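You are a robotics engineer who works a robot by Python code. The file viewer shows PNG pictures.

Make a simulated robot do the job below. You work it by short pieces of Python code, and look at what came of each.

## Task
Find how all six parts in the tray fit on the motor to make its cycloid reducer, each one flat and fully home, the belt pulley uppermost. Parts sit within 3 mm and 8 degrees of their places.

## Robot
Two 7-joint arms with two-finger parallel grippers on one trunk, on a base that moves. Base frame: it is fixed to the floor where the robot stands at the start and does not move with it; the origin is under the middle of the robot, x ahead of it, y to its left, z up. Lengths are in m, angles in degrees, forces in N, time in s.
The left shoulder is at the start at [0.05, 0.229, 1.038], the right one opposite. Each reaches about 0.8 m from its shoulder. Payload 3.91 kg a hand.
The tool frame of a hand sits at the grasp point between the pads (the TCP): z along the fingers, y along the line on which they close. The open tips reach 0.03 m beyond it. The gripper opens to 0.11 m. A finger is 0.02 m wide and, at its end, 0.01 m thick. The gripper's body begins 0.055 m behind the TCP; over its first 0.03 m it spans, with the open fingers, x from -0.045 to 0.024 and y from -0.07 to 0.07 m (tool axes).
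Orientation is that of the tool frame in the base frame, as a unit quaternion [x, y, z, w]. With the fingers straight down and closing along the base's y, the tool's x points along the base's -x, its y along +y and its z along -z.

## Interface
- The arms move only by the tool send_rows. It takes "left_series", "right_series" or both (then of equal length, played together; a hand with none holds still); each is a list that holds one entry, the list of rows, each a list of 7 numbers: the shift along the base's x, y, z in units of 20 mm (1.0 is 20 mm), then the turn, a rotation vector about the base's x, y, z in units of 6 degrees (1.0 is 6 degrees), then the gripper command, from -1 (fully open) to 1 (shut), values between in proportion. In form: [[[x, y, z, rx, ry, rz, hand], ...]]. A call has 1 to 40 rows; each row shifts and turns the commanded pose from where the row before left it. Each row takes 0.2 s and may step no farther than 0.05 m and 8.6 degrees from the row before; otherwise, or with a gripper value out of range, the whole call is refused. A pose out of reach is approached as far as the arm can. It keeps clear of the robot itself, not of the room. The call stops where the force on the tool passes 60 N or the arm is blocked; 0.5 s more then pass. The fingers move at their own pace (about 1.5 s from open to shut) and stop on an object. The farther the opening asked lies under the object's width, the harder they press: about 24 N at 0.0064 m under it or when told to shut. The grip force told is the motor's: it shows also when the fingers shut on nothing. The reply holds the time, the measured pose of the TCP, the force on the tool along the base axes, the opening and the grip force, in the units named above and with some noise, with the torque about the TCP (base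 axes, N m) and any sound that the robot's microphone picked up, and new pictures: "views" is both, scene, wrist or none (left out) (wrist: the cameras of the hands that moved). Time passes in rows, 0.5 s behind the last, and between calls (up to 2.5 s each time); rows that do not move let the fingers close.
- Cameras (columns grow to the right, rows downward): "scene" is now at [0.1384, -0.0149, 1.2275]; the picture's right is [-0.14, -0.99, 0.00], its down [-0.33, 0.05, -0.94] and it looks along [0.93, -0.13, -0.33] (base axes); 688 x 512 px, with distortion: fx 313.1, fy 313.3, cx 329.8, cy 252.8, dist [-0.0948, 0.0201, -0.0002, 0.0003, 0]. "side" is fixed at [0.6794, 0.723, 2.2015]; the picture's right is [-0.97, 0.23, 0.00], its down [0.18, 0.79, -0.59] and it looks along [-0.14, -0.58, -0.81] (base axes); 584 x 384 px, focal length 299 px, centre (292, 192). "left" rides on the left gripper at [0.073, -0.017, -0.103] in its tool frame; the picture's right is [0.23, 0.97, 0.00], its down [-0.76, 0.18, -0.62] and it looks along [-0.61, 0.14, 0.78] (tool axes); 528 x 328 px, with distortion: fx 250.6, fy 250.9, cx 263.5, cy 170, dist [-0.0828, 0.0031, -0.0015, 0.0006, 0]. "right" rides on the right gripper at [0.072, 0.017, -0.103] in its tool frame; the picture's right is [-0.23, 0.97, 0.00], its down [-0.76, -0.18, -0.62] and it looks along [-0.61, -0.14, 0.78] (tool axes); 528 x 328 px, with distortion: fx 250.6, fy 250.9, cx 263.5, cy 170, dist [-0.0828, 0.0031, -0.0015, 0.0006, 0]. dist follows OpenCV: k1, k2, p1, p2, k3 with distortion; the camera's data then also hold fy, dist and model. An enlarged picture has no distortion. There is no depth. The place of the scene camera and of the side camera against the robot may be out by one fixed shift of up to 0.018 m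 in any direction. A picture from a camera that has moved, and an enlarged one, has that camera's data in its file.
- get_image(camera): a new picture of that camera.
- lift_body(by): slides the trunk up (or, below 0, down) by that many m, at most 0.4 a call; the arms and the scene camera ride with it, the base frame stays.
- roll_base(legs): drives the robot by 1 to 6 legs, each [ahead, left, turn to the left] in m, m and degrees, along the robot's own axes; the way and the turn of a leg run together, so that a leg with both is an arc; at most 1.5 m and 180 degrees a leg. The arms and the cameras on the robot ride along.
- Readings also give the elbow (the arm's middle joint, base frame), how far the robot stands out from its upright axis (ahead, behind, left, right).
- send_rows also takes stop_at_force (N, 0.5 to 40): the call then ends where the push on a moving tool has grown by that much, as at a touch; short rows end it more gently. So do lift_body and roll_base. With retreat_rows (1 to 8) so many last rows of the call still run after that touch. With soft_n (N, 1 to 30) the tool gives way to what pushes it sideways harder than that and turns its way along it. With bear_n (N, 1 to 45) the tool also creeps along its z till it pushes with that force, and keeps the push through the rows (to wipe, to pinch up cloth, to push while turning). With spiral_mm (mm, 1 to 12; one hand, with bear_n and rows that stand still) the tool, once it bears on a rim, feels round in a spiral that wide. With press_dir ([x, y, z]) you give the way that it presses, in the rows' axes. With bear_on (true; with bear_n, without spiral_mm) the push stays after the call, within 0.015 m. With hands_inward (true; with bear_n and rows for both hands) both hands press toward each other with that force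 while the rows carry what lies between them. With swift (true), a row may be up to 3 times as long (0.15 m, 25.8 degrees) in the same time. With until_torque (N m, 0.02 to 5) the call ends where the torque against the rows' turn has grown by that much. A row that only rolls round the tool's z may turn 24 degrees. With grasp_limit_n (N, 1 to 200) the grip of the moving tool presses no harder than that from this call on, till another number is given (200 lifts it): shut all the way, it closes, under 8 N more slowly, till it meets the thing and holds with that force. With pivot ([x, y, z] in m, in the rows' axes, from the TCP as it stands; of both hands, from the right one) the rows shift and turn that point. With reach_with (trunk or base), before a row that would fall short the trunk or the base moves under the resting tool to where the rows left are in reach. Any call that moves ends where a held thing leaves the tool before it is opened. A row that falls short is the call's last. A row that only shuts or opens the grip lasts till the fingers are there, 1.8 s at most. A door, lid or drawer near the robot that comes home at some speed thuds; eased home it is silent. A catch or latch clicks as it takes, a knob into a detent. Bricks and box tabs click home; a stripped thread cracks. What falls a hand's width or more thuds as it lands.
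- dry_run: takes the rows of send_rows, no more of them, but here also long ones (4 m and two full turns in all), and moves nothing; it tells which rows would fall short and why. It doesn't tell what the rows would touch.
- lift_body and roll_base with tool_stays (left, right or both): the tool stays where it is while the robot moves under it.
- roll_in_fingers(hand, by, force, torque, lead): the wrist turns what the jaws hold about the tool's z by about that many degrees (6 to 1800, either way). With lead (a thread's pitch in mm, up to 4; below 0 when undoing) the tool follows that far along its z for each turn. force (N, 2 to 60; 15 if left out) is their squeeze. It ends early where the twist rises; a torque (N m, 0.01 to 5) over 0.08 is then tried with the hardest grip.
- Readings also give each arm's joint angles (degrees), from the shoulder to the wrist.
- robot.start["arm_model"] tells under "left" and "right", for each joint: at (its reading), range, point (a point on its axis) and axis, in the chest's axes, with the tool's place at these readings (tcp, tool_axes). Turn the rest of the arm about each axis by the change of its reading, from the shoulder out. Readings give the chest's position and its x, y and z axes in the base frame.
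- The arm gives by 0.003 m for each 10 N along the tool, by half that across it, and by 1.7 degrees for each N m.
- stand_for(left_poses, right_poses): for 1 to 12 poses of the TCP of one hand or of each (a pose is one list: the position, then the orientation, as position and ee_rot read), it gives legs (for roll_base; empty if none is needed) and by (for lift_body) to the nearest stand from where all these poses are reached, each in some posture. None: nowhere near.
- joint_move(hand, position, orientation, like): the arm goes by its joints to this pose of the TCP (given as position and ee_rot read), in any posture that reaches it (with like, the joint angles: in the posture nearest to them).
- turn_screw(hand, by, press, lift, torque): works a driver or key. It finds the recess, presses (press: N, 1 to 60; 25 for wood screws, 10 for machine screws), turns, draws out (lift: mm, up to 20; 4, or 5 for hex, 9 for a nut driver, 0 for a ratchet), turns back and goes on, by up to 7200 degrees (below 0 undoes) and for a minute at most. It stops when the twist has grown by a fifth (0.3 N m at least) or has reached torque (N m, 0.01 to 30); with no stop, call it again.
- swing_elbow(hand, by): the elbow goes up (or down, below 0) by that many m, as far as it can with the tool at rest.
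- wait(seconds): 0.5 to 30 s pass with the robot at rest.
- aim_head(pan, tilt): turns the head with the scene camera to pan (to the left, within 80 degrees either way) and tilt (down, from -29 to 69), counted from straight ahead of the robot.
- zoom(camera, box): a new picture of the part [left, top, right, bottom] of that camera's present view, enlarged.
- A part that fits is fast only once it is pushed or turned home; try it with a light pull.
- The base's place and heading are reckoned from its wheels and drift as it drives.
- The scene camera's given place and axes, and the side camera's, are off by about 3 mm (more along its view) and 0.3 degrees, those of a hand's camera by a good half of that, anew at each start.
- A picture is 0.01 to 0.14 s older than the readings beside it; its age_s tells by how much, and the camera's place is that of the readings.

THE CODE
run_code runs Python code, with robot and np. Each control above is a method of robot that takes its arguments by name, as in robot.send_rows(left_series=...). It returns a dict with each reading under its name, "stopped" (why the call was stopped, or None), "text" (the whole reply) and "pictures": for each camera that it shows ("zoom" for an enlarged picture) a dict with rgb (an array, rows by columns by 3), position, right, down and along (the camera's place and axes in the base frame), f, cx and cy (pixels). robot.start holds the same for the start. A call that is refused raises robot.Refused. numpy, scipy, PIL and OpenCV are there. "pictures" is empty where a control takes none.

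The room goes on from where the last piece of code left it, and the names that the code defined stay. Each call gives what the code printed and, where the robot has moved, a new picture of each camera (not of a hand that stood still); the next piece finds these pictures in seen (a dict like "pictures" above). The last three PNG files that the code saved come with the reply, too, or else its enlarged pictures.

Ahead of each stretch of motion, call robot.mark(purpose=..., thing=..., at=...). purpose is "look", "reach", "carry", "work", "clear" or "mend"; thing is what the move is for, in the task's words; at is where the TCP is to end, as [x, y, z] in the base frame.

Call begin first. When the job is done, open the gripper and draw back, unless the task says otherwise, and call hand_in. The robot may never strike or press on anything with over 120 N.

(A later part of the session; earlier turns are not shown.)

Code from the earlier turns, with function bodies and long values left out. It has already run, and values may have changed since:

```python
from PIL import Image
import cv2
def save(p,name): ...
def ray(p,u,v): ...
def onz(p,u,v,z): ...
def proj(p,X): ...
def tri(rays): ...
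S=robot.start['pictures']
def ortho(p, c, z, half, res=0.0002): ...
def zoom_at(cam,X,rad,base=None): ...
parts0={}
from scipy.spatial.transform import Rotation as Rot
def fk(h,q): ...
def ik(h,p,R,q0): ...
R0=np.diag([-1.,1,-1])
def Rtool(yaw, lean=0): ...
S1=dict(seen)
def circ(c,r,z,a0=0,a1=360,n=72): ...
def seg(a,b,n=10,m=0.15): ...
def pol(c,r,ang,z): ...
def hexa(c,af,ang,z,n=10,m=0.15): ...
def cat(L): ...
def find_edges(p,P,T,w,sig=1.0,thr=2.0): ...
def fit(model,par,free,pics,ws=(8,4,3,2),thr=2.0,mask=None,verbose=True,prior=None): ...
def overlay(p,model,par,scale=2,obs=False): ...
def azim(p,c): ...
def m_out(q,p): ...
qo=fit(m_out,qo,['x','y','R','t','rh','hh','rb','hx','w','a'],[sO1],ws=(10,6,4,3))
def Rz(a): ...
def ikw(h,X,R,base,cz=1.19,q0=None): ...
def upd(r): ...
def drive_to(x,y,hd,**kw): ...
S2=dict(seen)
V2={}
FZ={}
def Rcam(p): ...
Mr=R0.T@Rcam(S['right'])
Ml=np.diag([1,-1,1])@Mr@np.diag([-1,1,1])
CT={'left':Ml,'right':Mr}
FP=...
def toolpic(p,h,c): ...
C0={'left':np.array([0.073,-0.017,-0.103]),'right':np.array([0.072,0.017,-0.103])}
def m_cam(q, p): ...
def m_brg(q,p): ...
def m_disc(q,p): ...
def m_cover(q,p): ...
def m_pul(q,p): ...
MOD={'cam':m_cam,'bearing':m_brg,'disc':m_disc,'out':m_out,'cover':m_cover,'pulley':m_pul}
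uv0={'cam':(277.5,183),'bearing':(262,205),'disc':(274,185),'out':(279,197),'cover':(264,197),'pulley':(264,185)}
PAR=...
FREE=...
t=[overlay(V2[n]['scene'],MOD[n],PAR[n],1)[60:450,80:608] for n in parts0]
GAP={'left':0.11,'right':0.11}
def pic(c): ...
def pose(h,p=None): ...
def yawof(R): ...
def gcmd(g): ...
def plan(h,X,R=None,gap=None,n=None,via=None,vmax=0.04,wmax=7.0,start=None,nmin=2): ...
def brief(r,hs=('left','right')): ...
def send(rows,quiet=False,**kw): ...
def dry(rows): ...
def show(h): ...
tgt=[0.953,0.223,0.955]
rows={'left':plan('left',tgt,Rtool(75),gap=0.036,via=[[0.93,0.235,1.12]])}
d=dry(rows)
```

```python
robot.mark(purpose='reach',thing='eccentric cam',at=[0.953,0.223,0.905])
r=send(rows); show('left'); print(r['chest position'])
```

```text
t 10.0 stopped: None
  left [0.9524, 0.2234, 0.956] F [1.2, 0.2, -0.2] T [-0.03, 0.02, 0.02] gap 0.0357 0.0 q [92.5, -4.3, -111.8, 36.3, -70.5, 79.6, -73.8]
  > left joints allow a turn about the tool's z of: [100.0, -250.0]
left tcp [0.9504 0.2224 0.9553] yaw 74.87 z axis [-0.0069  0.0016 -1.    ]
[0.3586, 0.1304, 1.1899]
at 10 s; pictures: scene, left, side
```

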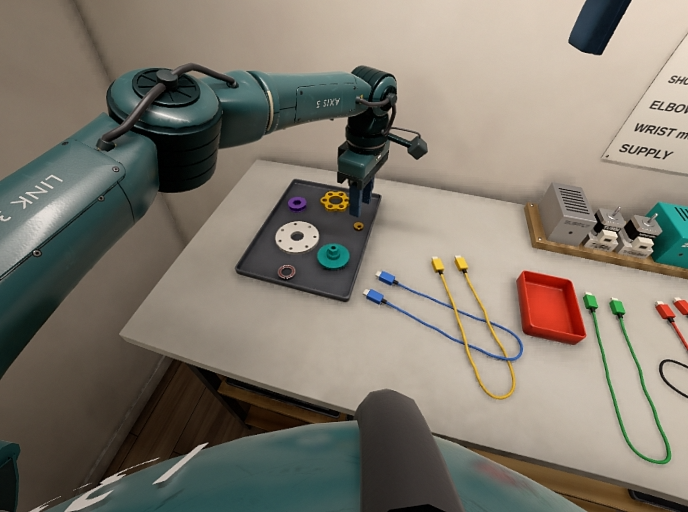

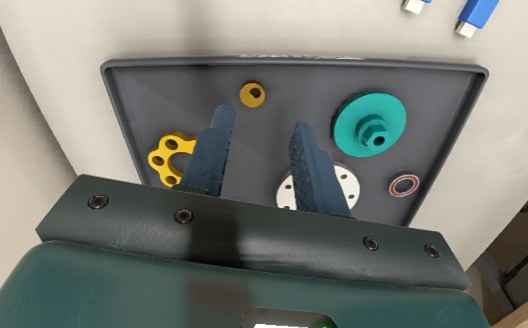

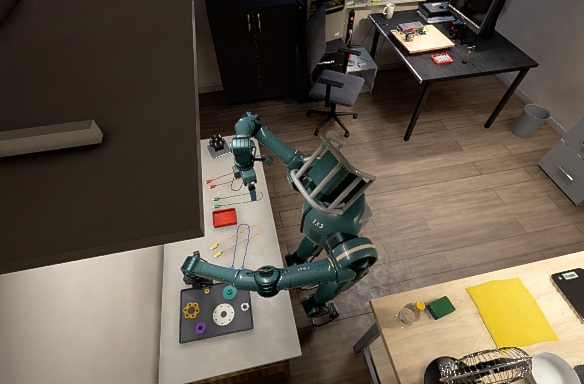

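```python
S3=dict(seen)
def zbox(cam,u,v,h):
    W,H={'scene':(688,512),'side':(584,384)}.get(cam,(528,328)); w=h*W/H
    u=np.clip(u,w,W-w); v=np.clip(v,h,H-h)
    p=robot.zoom(camera=cam,box=[float(u-w),float(v-h),float(u+w),float(v+h)])['pictures']['zoom']; p['cam']=cam; return p
V3={'cam':zbox('left',252,95,27),'out':zbox('left',370,125,42),'bearing':zbox('left',404,185,27),'disc':zbox('left',175,162,35),'cover':zbox('left',318,185,35)}
F3=zbox('left',262,125,42)
t=[V3[n]['rgb'] for n in V3]+[F3['rgb']]
Image.fromarray(np.vstack([np.hstack(t[:3]),np.hstack(t[3:])])).save('z2.png')
FZ3=[zbox('left',222,122,27),zbox('left',302,135,27)]
Image.fromarray(cv2.resize(np.hstack([p['rgb'] for p in FZ3]),None,fx=1.5,fy=1.5)).save('z3.png')
save(robot.zoom(camera='scene',box=[230,170,390,305])['pictures']['zoom'],'z1.png')
```

```text
at 10 s; pictures: z2.png, z3.png, z1.png
```

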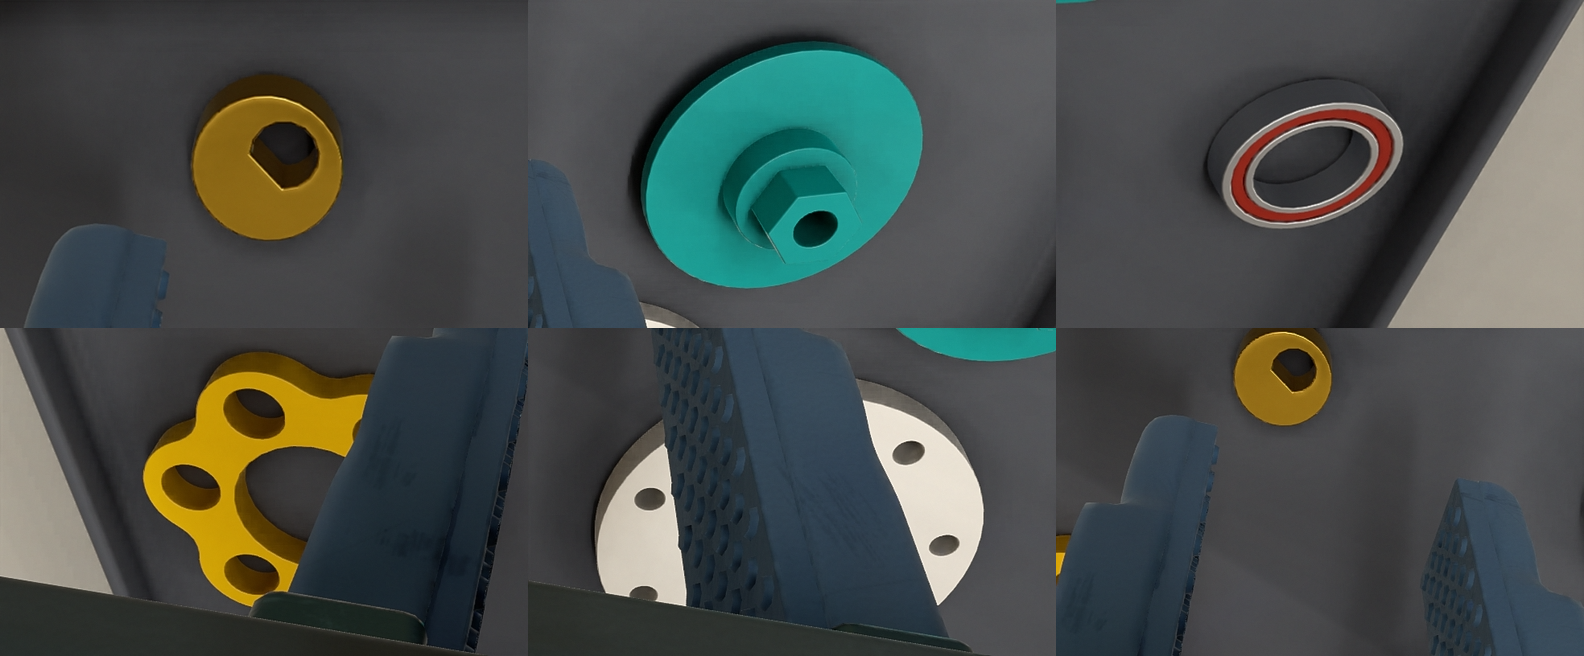

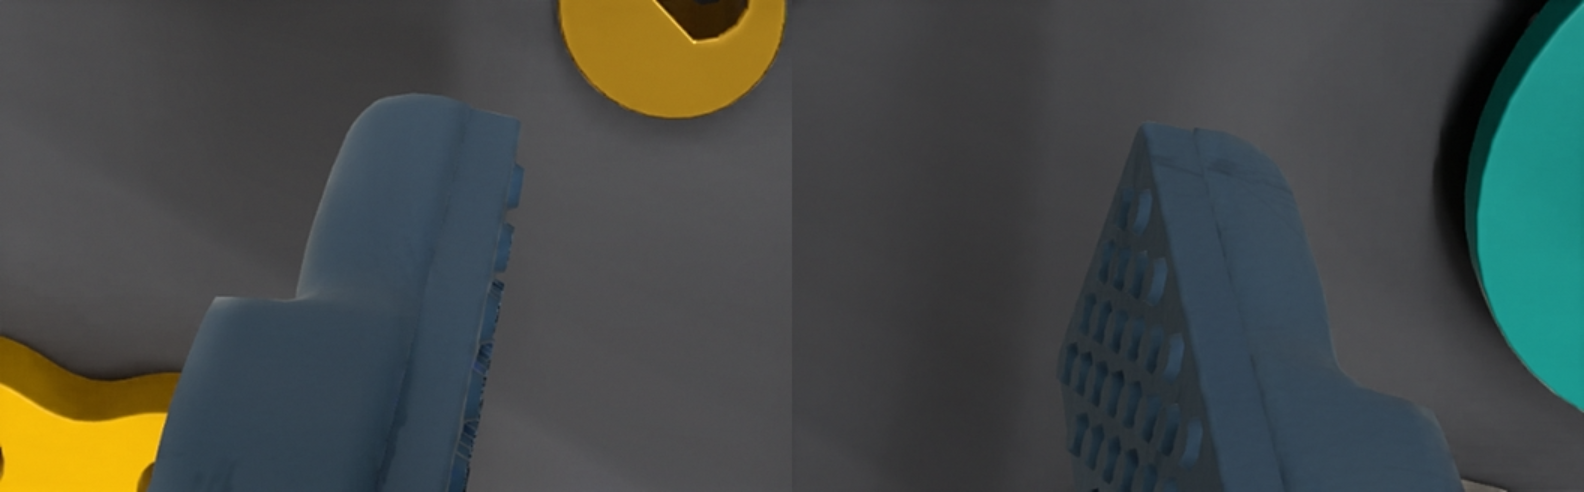

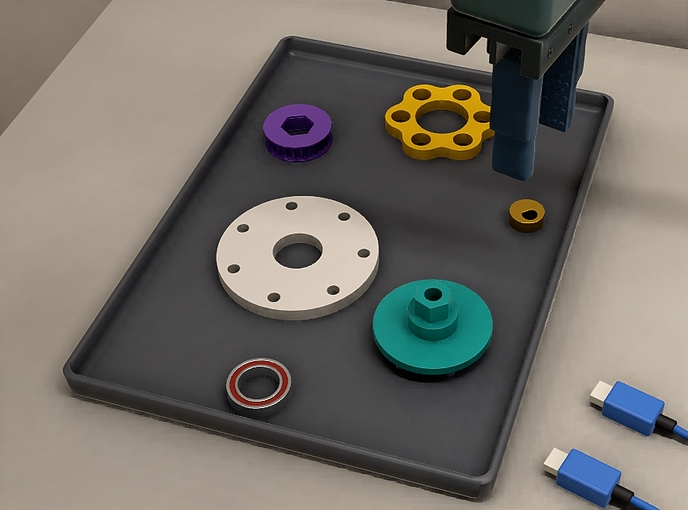

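```python
a=[onz(toolpic(FZ3[0],'left',C0['left']),520/1.5-.17,120/1.5-.17,0.03),onz(toolpic(FZ3[1],'left',C0['left']),349/1.5-.17,122/1.5-.17,0.03),onz(toolpic(FZ3[1],'left',C0['left']),266/1.5-.17,350/1.5-.17,0.03)]
print(a)
def center_px(p,uv,r,z=0.88):
    X=onz(p,*uv,z); m=lambda q,p: circ((q['x'],q['y']),q['r'],z,n=40)
    q=fit(m,dict(x=X[0],y=X[1],r=r),['x','y','r'],[p],ws=(5,3,2),verbose=False)
    return proj(p,[q['x'],q['y'],z])[0],q['r']
cor=[]
def nearest(P,X): return min(P,key=lambda Y:np.linalg.norm(Y[:2]-X[:2]))
qd=PAR['disc'];qc=PAR['cover']
DH=[pol((qd['x'],qd['y']),qd['P'],qd['a']+60*k,qd['z']) for k in range(6)]
CH=[pol((qc['x'],qc['y']),qc['P'],qc['a']+360/7*k,qc['z']) for k in range(7)]
for n,L,H,rr in [('disc',[(253,85),(190,159),(250,248)],DH,.0058),('cover',[(380,125),(416,217),(122,171)],CH,.0033)]:
    for uv in L:
        u3,r3=center_px(V3[n],uv,rr); u2=proj(V2[n]['left'],nearest(H,onz(V3[n],*u3,.88)))[0]
        cor.append((V2[n]['left'],u2,V3[n],u3))
cor.append((V2['cam']['left'],center_px(V2['cam']['left'],(282,191),.0096)[0],V3['cam'],center_px(V3['cam'],(267,168),.0098)[0]))
cor.append((V2['bearing']['left'],center_px(V2['bearing']['left'],(262,205),.0158)[0],V3['bearing'],center_px(V3['bearing'],(258,165.5),.0143)[0]))
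for p2,u2,p3,u3 in cor: print(u2,u3,tri([ray(p2,*u2),ray(p3,*u3)]))
```

```text
[array([ 0.0104, -0.0189,  0.03  ]), array([0.0103, 0.0179, 0.03  ]), array([-0.0079,  0.0177,  0.03  ])]
[195.939  179.1719] [254.0163  85.6762] (array([1.0338, 0.2651, 0.8701]), [np.float64(5.274317023967198e-07), np.float64(5.274317022159813e-07)])
[236.6695 237.8372] [190.6967 159.3127] (array([1.0517, 0.2824, 0.8701]), [np.float64(1.7609692900234118e-05), np.float64(1.7609692900411225e-05)])
[313.3155 244.3427] [251.4692 246.3648] (array([1.0456, 0.3066, 0.87  ]), [np.float64(3.192014591579562e-05), np.float64(3.192014591572268e-05)])
[203.5064 103.1356] [380.0092 124.5465] (array([0.8733, 0.309 , 0.8703]), [np.float64(3.173981959087475e-05), np.float64(3.1739819590844853e-05)])
[303.0825  95.9615] [415.684  217.0237] (array([0.8605, 0.3373, 0.8702]), [np.float64(1.721460931877507e-05), np.float64(1.7214609318783852e-05)])
[186.082  266.1567] [121.4731 170.811 ] (array([0.9283, 0.3202, 0.8702]), [np.float64(7.445324463207032e-06), np.float64(7.4453244633059636e-06)])
[281.4671 191.3359] [267.0373 169.6497] (array([0.9586, 0.2227, 0.8704]), [np.float64(3.792194963793131e-05), np.float64(3.7921949638012776e-05)])
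[261.6642 205.6984] [259.7757 165.4128] (array([0.8053, 0.3253, 0.8697]), [np.float64(0.00029141171673606594), np.float64(0.0002914117167360281)])
at 10 s; pictures: none, as the robot has not moved
```

```python
CC={'left':np.array([0.0726,-0.01675,-0.1042]),'right':np.array([0.0709,0.0164,-0.1019])}
def fix(p,h):
    if 'pos0' not in p: p['pos0']=np.array(p['position'],float)
    p['position']=p['pos0']+Rcam(p)@CT[h].T@(CC[h]-C0[h]); p['cam']=h; return p
for n in V2:
    for h in CC: fix(V2[n][h],h)
for n in V3: fix(V3[n],'left')
def rescale(q,p,z):
    q=dict(q); s=(p['position'][2]-z)/(p['position'][2]-q['z']); X=p['position']+(np.array([q['x'],q['y'],q['z']])-p['position'])*s
    for k in q:
        if k not in 'xyza': q[k]*=s
    q.update(x=X[0],y=X[1],z=X[2]); return q
for n in PAR: PAR[n]=rescale(PAR[n],V2[n]['left'],{'out':0.8753,'pulley':0.8765}.get(n,0.8713))
PAR['cover']['R']=0.044
PAR['cam']=fit(m_cam,PAR['cam'],FREE['cam']+['z'],[V2['cam']['left'],V3['cam']],ws=(6,4,3))
PAR['bearing'].update(x=0.8055,y=0.3255,R=.016,r=.0104,r1=.0118,r2=.0144)
PAR['bearing']=fit(m_brg,PAR['bearing'],['x','y','z'],[V2['bearing']['left'],V3['bearing']],ws=(3,2,2))
PAR['bearing']=fit(m_brg,PAR['bearing'],FREE['bearing']+['z'],[V2['bearing']['left'],V3['bearing']],ws=(2,2))
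for n in ['disc','cover','pulley']: PAR[n]=fit(MOD[n],PAR[n],FREE[n],[V2[n]['left']],ws=(4,2,2))
X=onz(V3['out'],286,228,0.8753+0.0208); PAR['out'].update(x=X[0],y=X[1],t=0.004)
v=onz(V3['out'],315,193,0.8753+0.0208)-X; PAR['out']['a']=np.degrees(np.arctan2(v[1],v[0]))%60
PAR['out']=fit(m_out,PAR['out'],['x','y','a'],[V3['out']],ws=(6,4))
PAR['out']=fit(m_out,PAR['out'],['x','y','R','t','rh','hh','rb','hx','w','a'],[V3['out']],ws=(3,2,2))
def with_bottom(m,cf=None):
    def mm(q,p):
        c=cf(q) if cf else (q['x'],q['y']); az=azim(p,c)
        return cat([m(q,p),circ(c,q['R'],q['z']-q['t'],az-60,az+60,20)])
    return mm
mcb=with_bottom(m_cam,lambda q:pol((q['x'],q['y']),q['e'],q['a'],0))
t=[]
for n,m in [('cam',mcb),('bearing',with_bottom(m_brg)),('cover',with_bottom(m_cover)),('out',m_out)]:
    if n!='out': PAR[n]=fit(m,dict(PAR[n],t=0.007),['t'],[V3[n]],ws=(4,3),thr=1)
    t.append(overlay(V3[n],m,PAR[n],1.5))
Image.fromarray(np.vstack([np.hstack(t[:2]),np.hstack(t[2:])])).save('z2.png')
```

```text
n 208 med px 0.22 {'x': 0.95614, 'y': 0.22106, 'a': 39.16, 'e': 0.00298, 'R': 0.00968, 'r': 0.00444, 'f': 0.00324, 'z': 0.87213}
n 433 med px 0.59 {'x': 0.80557, 'y': 0.32581, 'z': 0.87088}
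n 480 med px 0.15 {'x': 0.80576, 'y': 0.32589, 'R': 0.01573, 'r': 0.01024, 'r1': 0.01157, 'r2': 0.01421, 'z': 0.87095}
n 204 med px 0.08 {'x': 1.02811, 'y': 0.28957, 'a': -15.75, 'r': 0.0162, 'P': 0.02493, 'rh': 0.00585}
n 290 med px 0.09 {'x': 0.89671, 'y': 0.33684, 'a': 178.68, 'R': 0.04376, 'r': 0.01346, 'P': 0.03589, 'rh': 0.0033}
n 132 med px 0.11 {'x': 0.99219, 'y': 0.36942, 'a': -5.38, 'R': 0.02023, 'w': 0.01763}
n 230 med px 0.47 {'x': 0.86098, 'y': 0.25283, 'a': 5.35}
n 233 med px 0.19 {'x': 0.86103, 'y': 0.25276, 'R': 0.03028, 't': 0.00478, 'rh': 0.0127, 'hh': 0.00909, 'rb': 0.00444, 'hx': 0.02087, 'w': 0.01653, 'a': 5.54}
n 124 med px 0.15 {'t': 0.00824}
n 260 med px 0.21 {'t': 0.00735}
n 176 med px 1.61 {'t': 0.0066}
at 10 s; pictures: z2.png
```

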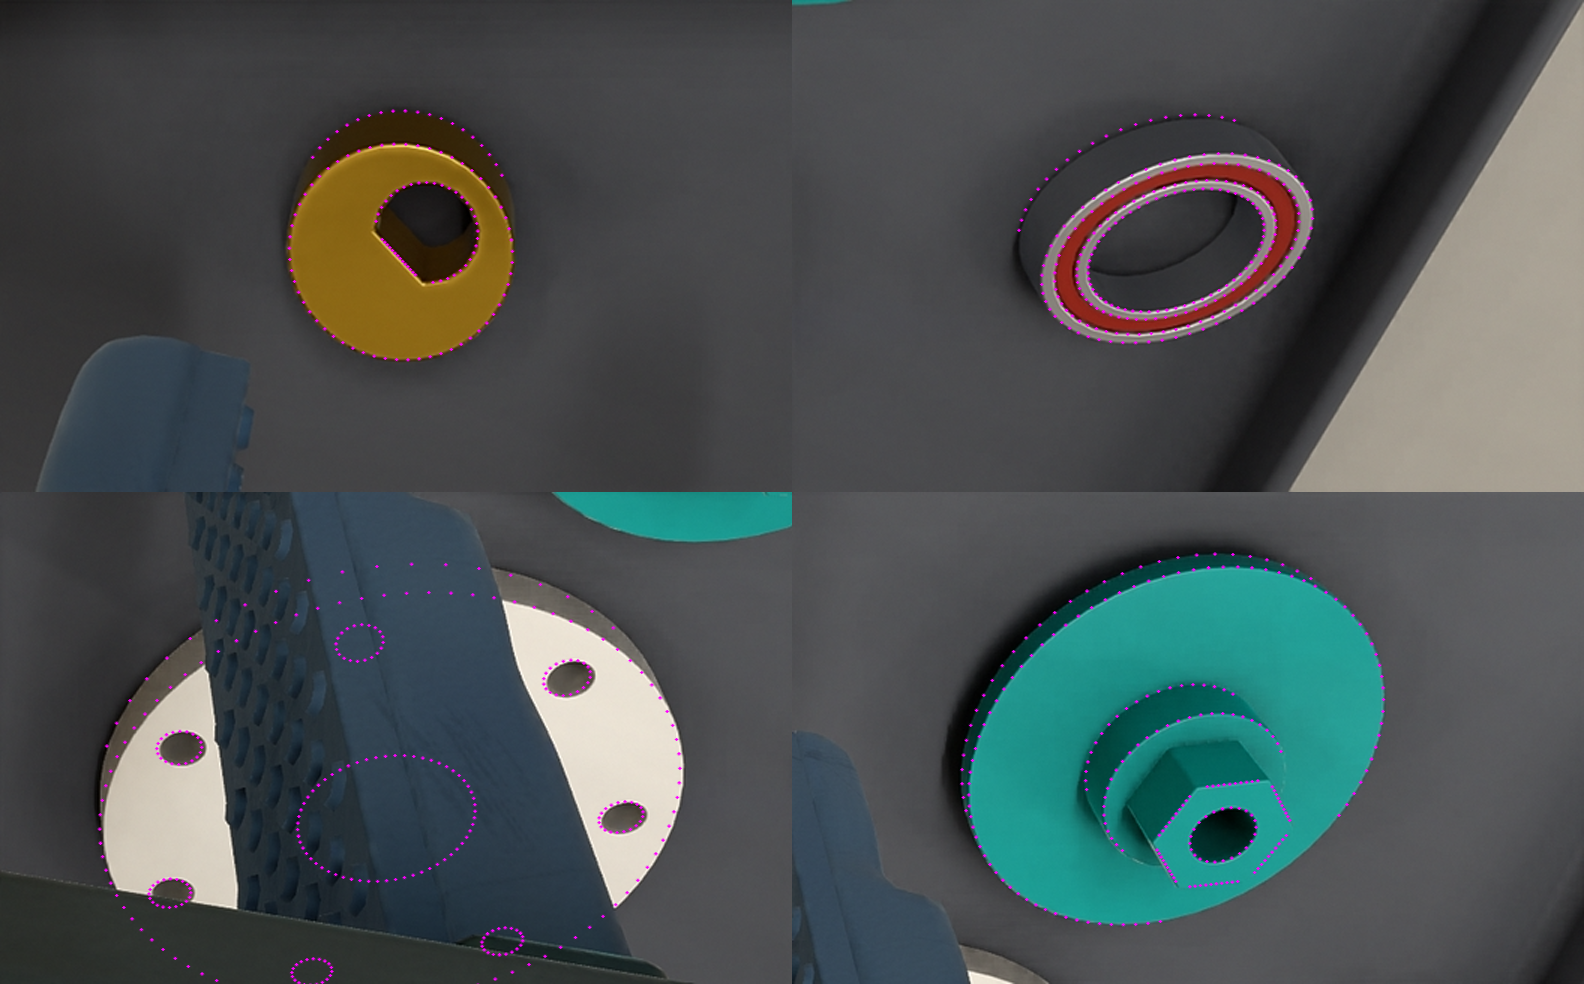

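```python
C0['left']=np.array([0.0726,-0.01675,-0.103])
for n in V2: fix(V2[n]['left'],'left')
for n in V3: fix(V3[n],'left')
PAR['cam']=fit(m_cam,PAR['cam'],FREE['cam']+['z'],[V2['cam']['left'],V3['cam']],ws=(4,3))
q=PAR['cam']; cc=pol((q['x'],q['y']),q['e'],q['a'],0); print(cc)
FLOOR=0.864
def zat(cam,X,rad):
    base=pic(cam)
    if cam in CC: fix(base,cam)
    uv=proj(base,X)[0]; d=np.dot(np.array(X)-base['position'],base['along']); H=base['rgb'].shape[0]
    p=zbox(cam,uv[0],uv[1],min(H/2,max(H/12,rad*base['f']/d)))
    return fix(p,cam) if cam in CC else p
def hold(h,n=1,gap=None): return [[0.]*6+[gcmd(GAP[h] if gap is None else gap)] for _ in range(n)]
show('left')
tgt=[cc[0]-0.001,cc[1],FLOOR+0.0325]
robot.mark(purpose='reach',thing='eccentric cam',at=[float(v) for v in tgt])
r=send({'left':plan('left',tgt,Rtool(75),n=6)+hold('left')}); p,R=show('left')
z=zat('left',[cc[0],cc[1],0.872],0.018); V4=z
q2=fit(m_cam,q,['x','y','z','a'],[z],ws=(8,5,3))
print(R.T@(pol((q2['x'],q2['y']),q2['e'],q2['a'],q2['z'])-p))
Image.fromarray(overlay(z,m_cam,q2)).save('z1.png')
save(zat('scene',[cc[0]-0.008,cc[1],0.89],0.03),'z2.png')
```

```text
n 208 med px 0.19 {'x': 0.95629, 'y': 0.22082, 'a': 39.13, 'e': 0.00298, 'R': 0.00971, 'r': 0.00445, 'f': 0.00325, 'z': 0.87155}
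[0.9586 0.2227 0.    ]
left tcp [0.9506 0.2219 0.9553] yaw 74.87 z axis [-0.0069  0.0016 -1.    ]
t 11.7 stopped: None
  left [0.9585, 0.225, 0.8973] F [-0.5, -0.6, -0.6] T [0.05, 0.03, 0.02] gap 0.0357 0.1 q [84.8, -8.6, -112.6, 25.6, -72.1, 75.7, -79.1]
  > left joints allow a turn about the tool's z of: [90.0, -250.0]
left tcp [0.9594 0.2244 0.898 ] yaw 74.92 z axis [ 0.0032 -0.0039 -1.    ]
n 32 med px 1.41 {'x': 0.95589, 'y': 0.22042, 'z': 0.87179, 'a': 28.38}
[0.0026 0.0003 0.0262]
at 12 s; pictures: scene, left, side, z1.png, z2.png
```

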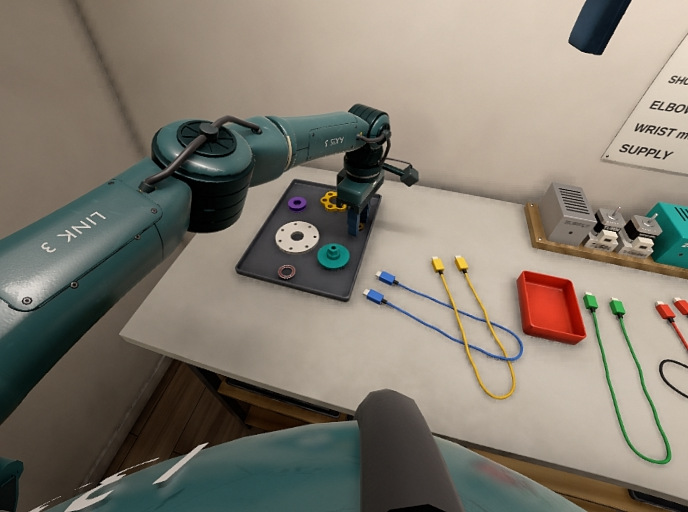

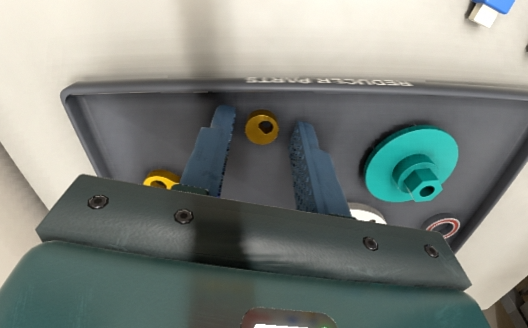

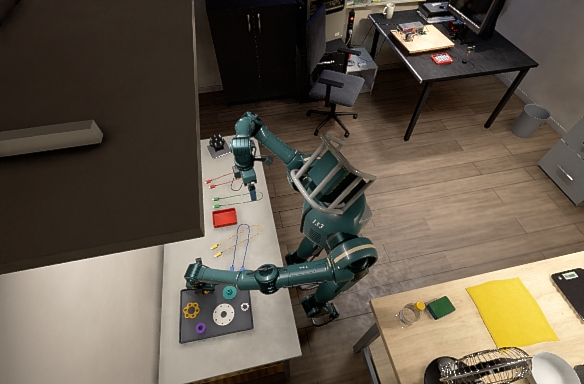

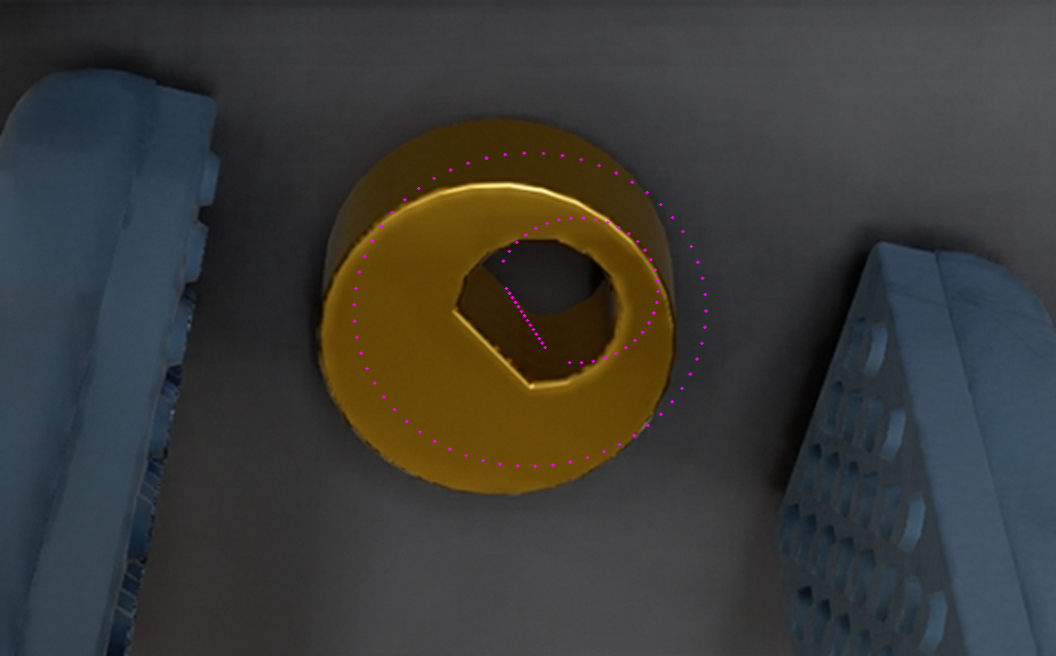

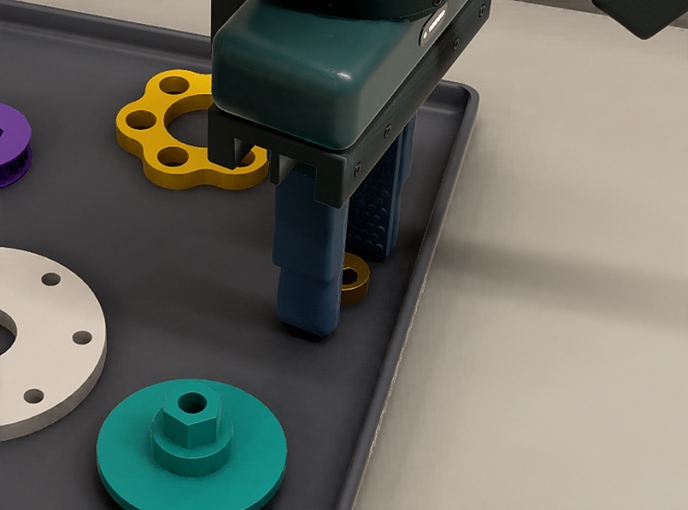

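```python
print(r['text'])
X=onz(V4,269,156,q['z']); q2=fit(m_cam,dict(q,x=X[0],y=X[1]),['x','y','z','a'],[V4],ws=(8,5,3))
print('in tool',R.T@(pol((q2['x'],q2['y']),q2['e'],q2['a'],q2['z'])-p))
zo=fix(zbox('left',412,165,48),'left')
qo3=fit(m_out,PAR['out'],['x','y','z','a'],[V3['out']],ws=(6,4,3))
X=onz(fix(pic('left'),'left'),426.5,190,qo3['z']+qo3['hx'])
qo4=fit(m_out,dict(qo3,x=X[0],y=X[1]),['x','y','z','a'],[zo],ws=(8,6,4,3))
Image.fromarray(np.vstack([overlay(V4,m_cam,q2,1.5),overlay(zo,m_out,qo4,1.5)])).save('z1.png')
print(V4['age_s'],seen['left']['position'],V4['pos0'],seen['left']['age_s'])
for s in (S2,S3,seen): print(s['scene']['position'],s['scene']['along'])
pp,RR,_=fk('left',r['left_joint angles']); B=np.array(r['chest axes']).T; print(B@pp+r['chest position'],(B@RR)[:,2],Rot.from_quat(r['left_ee_rot']).as_matrix()[:,2])
```

```text
time: 11.7
left_position: [0.9585, 0.225, 0.8973]
left_ee_rot: [-0.608, 0.794, -0.004, 0.0]
left_force: [-0.5, -0.6, -0.6]
left_torque: [0.05, 0.03, 0.02]
left_finger_gap: 0.0357
left_gripper_force: 0.1
left_joint angles: [84.8, -8.6, -112.6, 25.6, -72.1, 75.7, -79.1]
left_elbow: [0.6853, 0.3369, 1.1554]
right_position: [0.6918, 0.0169, 1.3099]
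right_ee_rot: [-0.06, 0.998, 0.0, 0.001]
right_force: [0.3, -0.9, 0.1]
right_torque: [-0.01, -0.01, 0.03]
right_finger_gap: 0.1101
right_gripper_force: 0.1
right_joint angles: [131.5, 38.5, -79.9, 101.4, -47.3, 115.2, -104.1]
right_elbow: [0.6438, -0.2447, 1.3589]
left joints allow a turn about the tool's z of: [90.0, -250.0]
trunk travel left (down, up): [-0.409, 0.094]
robot x, y, heading: [0.3582, 0.13, 6.6]
stands out: [0.669, 0.295, 0.295, 0.471]
chest position: [0.3586, 0.1304, 1.1899]
chest axes: [[0.9927, 0.1209, 0.0], [-0.1209, 0.9927, 0.0], [0.0, 0.0, 1.0]]
head pan, tilt: [8.0, 47.9]
n 104 med px 0.20 {'x': 0.95808, 'y': 0.22112, 'z': 0.87274, 'a': 39.79}
in tool [ 0.001  -0.0011  0.0253]
n 230 med px 0.19 {'x': 0.86117, 'y': 0.25231, 'z': 0.8753, 'a': 5.72}
n 242 med px 0.26 {'x': 0.86288, 'y': 0.25265, 'z': 0.87626, 'a': 5.98}
0.047 [0.9564 0.1503 1.0013] [0.9564 0.1503 1.0013] 0.047
[0.4749 0.1576 1.3265] [ 0.6473  0.1724 -0.7425]
[0.4749 0.1576 1.327 ] [ 0.6472  0.1724 -0.7425]
[0.4749 0.1576 1.327 ] [ 0.6472  0.1724 -0.7426]
[0.9599 0.2235 0.8984] [ 0.0042 -0.0059 -1.    ] [ 0.0049 -0.0064 -1.    ]
at 12 s; pictures: z1.png
```

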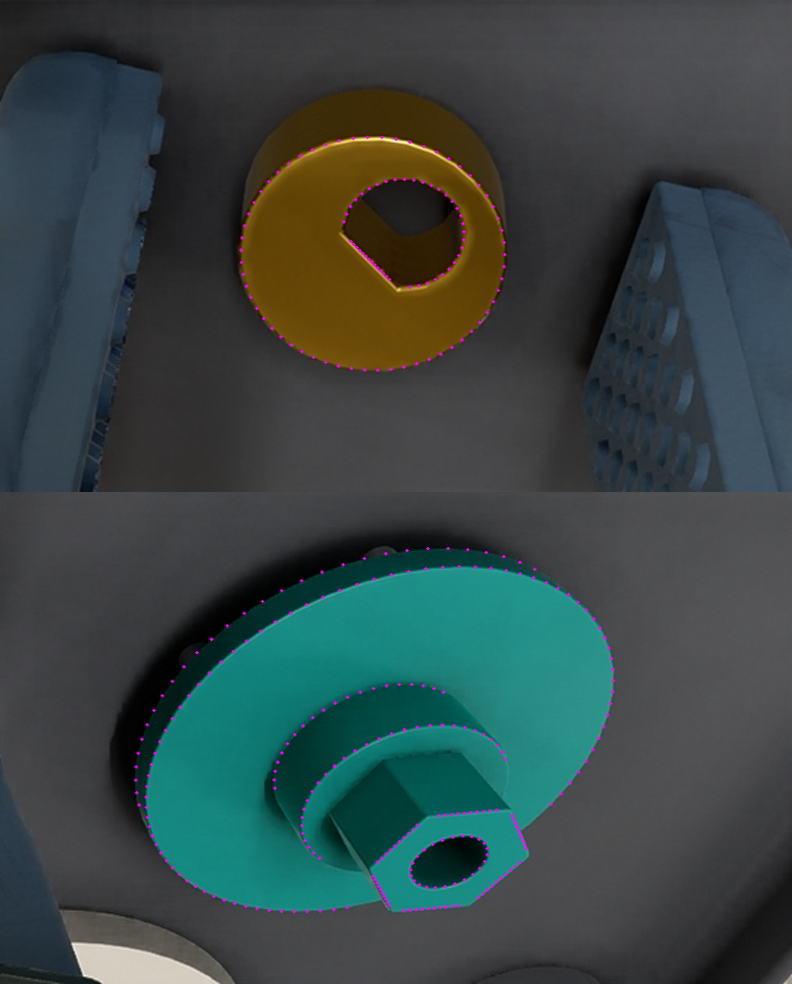

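```python
def rel(h,d,rv=(0,0,0),n=2,gap=None):
    return [[*map(float,np.array(d)/0.02/n),*map(float,np.array(rv)/6/n),gcmd(GAP[h] if gap is None else gap)] for _ in range(n)]
d=R@np.array([0.001,-0.0011,0.0017])
r=send({'left':rel('left',d,n=2,gap=0.028)+hold('left',1,gap=0)}); p,R=show('left')
# hand frame H: the tool frame turned so that z is up (same as base axes at yaw 0), origin at the TCP
def hp(p):
    h=p['cam']; q={k:v for k,v in p.items() if k!='pos0'}; q['position']=R0@CC[h]; q['right'],q['down'],q['along']=(R0@CT[h]).T; return q
z=fix(zbox('left',263,127,27),'left'); zh=hp(z)
Hcam=fit(m_cam,dict(q,x=-0.00243,y=0.0017,z=-0.0237,a=39.6-75),['x','y','z','a'],[zh],ws=(12,8,5,3))
Image.fromarray(overlay(zh,m_cam,Hcam)).save('z1.png')
```

```text
t 12.6 stopped: None
  left [0.9609, 0.2226, 0.8942] F [-0.5, 0.4, -0.3] T [0.0, -0.03, -0.01] gap 0.0188 24.4 q [84.1, -9.6, -112.6, 23.5, -72.1, 75.9, -80.0]
  > left joints allow a turn about the tool's z of: [90.0, -250.0]
left tcp [0.9603 0.2222 0.894 ] yaw 74.96 z axis [ 0.0039 -0.0046 -1.    ]
n 39 med px 0.71 {'x': 2e-05, 'y': 0.0032, 'z': -0.0305, 'a': -35.89}
at 13 s; pictures: scene, left, side, z1.png
```

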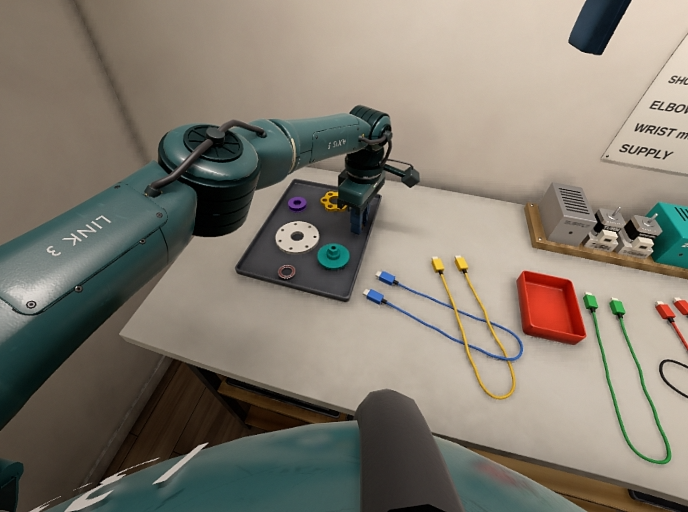

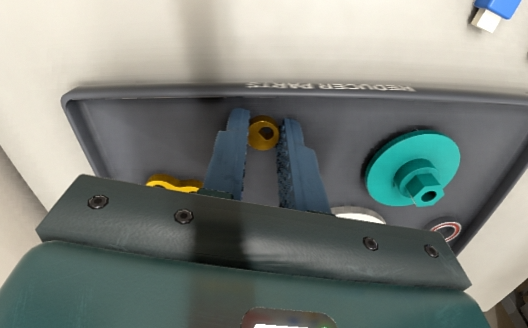

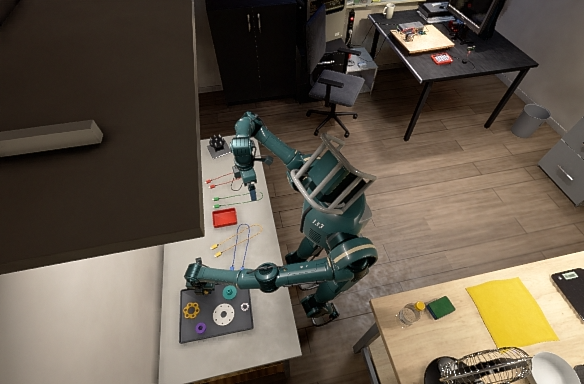

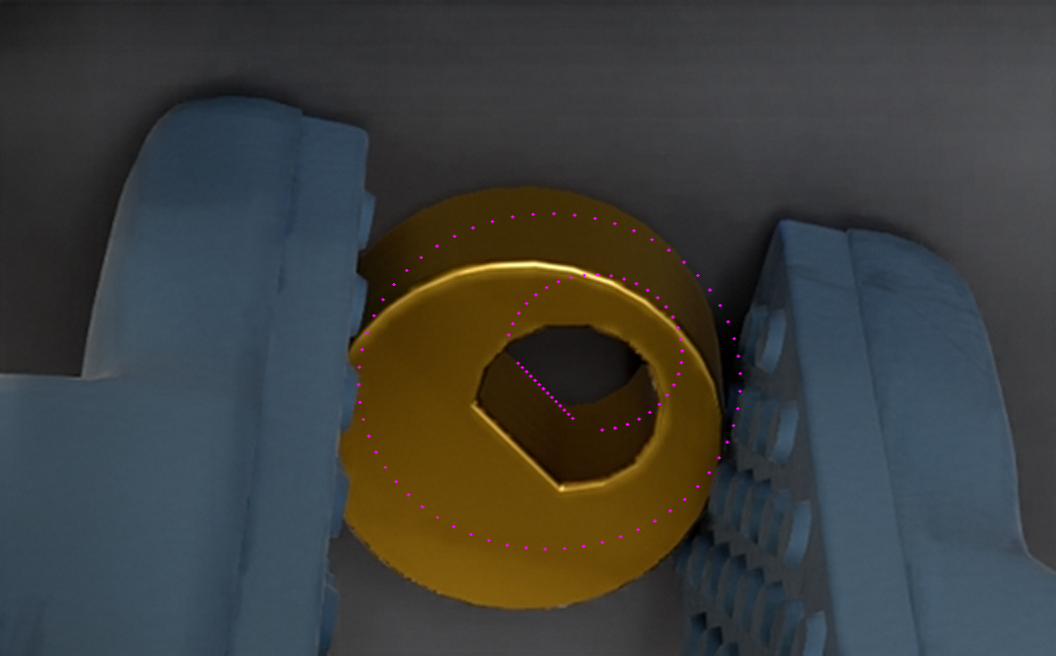

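```python
X=onz(zh,284,203,-0.0225)
Hcam=fit(m_cam,dict(q,x=X[0],y=X[1],z=X[2],a=-35.4),['x','y','z','a'],[zh],ws=(8,5,3))
print('outer centre',pol((Hcam['x'],Hcam['y']),Hcam['e'],Hcam['a'],Hcam['z']))
print('finger corners',onz(zh,184.5,64,-0.03),onz(zh,390.5,109,-0.03))
Image.fromarray(overlay(zh,m_cam,Hcam)).save('z1.png')
# carry pose of the left hand, then the right hand's way
rowsL=plan('left',[0.80,0.58,1.10],Rtool(0),via=[[p[0],p[1],1.10]],n=18)
rowsR=plan('right',[0.806,0.326,0.95],Rtool(0),gap=0.048,via=[[0.72,0.05,1.15],[0.80,0.30,1.05]],n=18)
dry({'left':rowsL}); 
dry({'left':rowsL+hold('left',8),'right':hold('right',8)+rowsR})
print(ikw('left',[0.80,0.58,1.10],Rtool(0),(0.358,0.13,7),q0=r['left_joint angles']))
print('left wall',onz(S2['left'],430,0,0.0),onz(S1['scene'],20,500,0.0))
```

```text
n 97 med px 0.22 {'x': -0.00106, 'y': 0.0015, 'z': -0.02279, 'a': -34.87}
outer centre [ 0.0014 -0.0002 -0.0228]
finger corners [-0.0096 -0.0102 -0.03  ] [-0.0096  0.0103 -0.03  ]
dry: every row is in reach
dry: every row is in reach
(array([ 112.4376,   59.9534, -104.0985,   83.052 ,  -79.6656,   96.7571,
       -164.6607]), np.float64(1.0180687859487903e-07), np.float64(0.0001387475182810147), array([0.5079, 0.6396, 1.2511]))
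left wall [0.4389 1.0543 0.    ] [1.0726 1.1801 0.    ]
at 13 s; pictures: scene, side, z1.png
```

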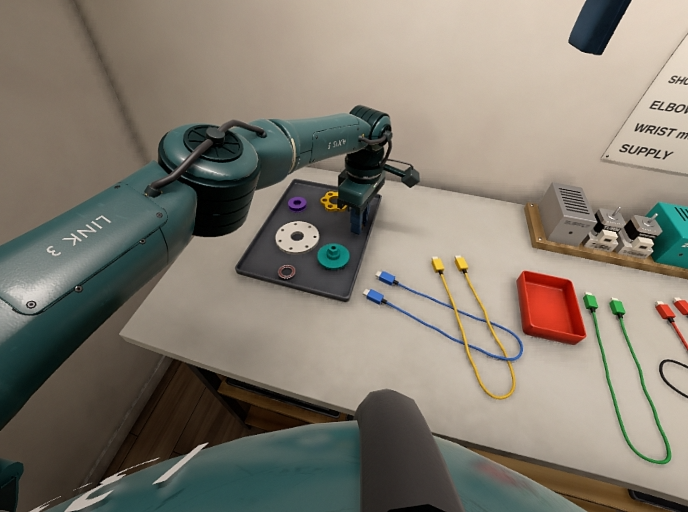

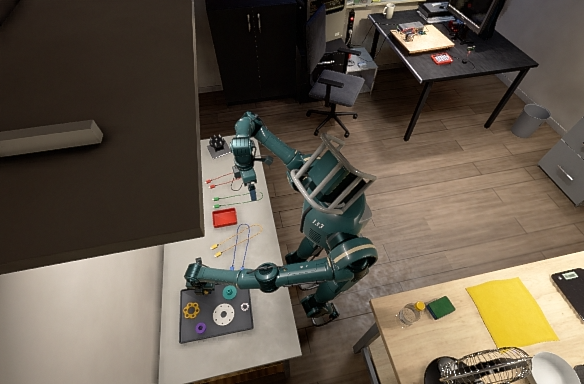

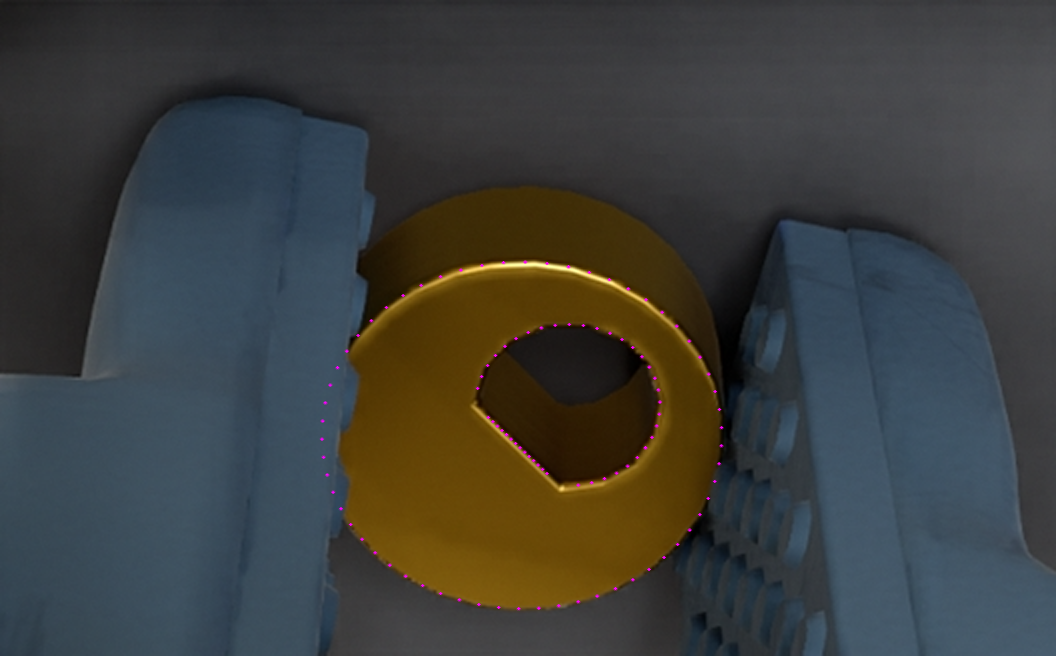

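```python
rowsL=plan('left',[0.83,0.53,1.08],Rtool(10),via=[[p[0],p[1],1.08]],n=16)
rowsR=plan('right',[0.806,0.326,0.945],Rtool(0),gap=0.048,via=[[0.72,0.05,1.13],[0.80,0.31,1.05]],n=18)
rows={'left':rowsL+hold('left',8),'right':hold('right',6)+rowsR}
robot.mark(purpose='reach',thing='bearing (the left hand lifts the cam clear)',at=[0.806,0.326,0.896])
r=send(rows); p,R=show('right')
zb=zat('right',[0.8057,0.3259,0.871],0.024); zbh=hp(zb)
zc=hp(fix(zbox('left',263,127,27),'left'))
Hcam=fit(m_cam,Hcam,['x','y','z','a'],[zc],ws=(8,5,3))
FZ4=[hp(fix(zbox('right',215,135,27),'right')),hp(fix(zbox('right',312,118,27),'right'))]
Image.fromarray(np.vstack([np.hstack([zb['rgb'],overlay(zc,m_cam,Hcam,1)]),np.hstack([f['rgb'] for f in FZ4])])).resize((1584,984)).save('z1.png')
```

```text
t 17.8 stopped: None
  left [0.8296, 0.5296, 1.0825] F [0.4, 0.2, -0.1] T [-0.01, 0.0, -0.01] gap 0.0188 23.8 q [112.4, 52.3, -108.6, 82.1, -76.5, 91.0, -149.2]
  right [0.8049, 0.3257, 0.9449] F [-0.5, 0.2, -0.1] T [0.03, 0.0, -0.01] gap 0.0472 0.0 q [93.7, -15.6, -108.1, 55.5, -76.0, 76.5, -104.4]
  > left joints allow a turn about the tool's z of: [20.0, -330.0]
  > right joints allow a turn about the tool's z of: [280.0, -60.0]
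right tcp [0.8042 0.3261 0.9458] yaw 0.22 z axis [ 0.0011 -0.0002 -1.    ]
n 96 med px 0.41 {'x': -0.00036, 'y': 0.00158, 'z': -0.02388, 'a': -32.83}
at 18 s; pictures: scene, right, left, side, z1.png
```

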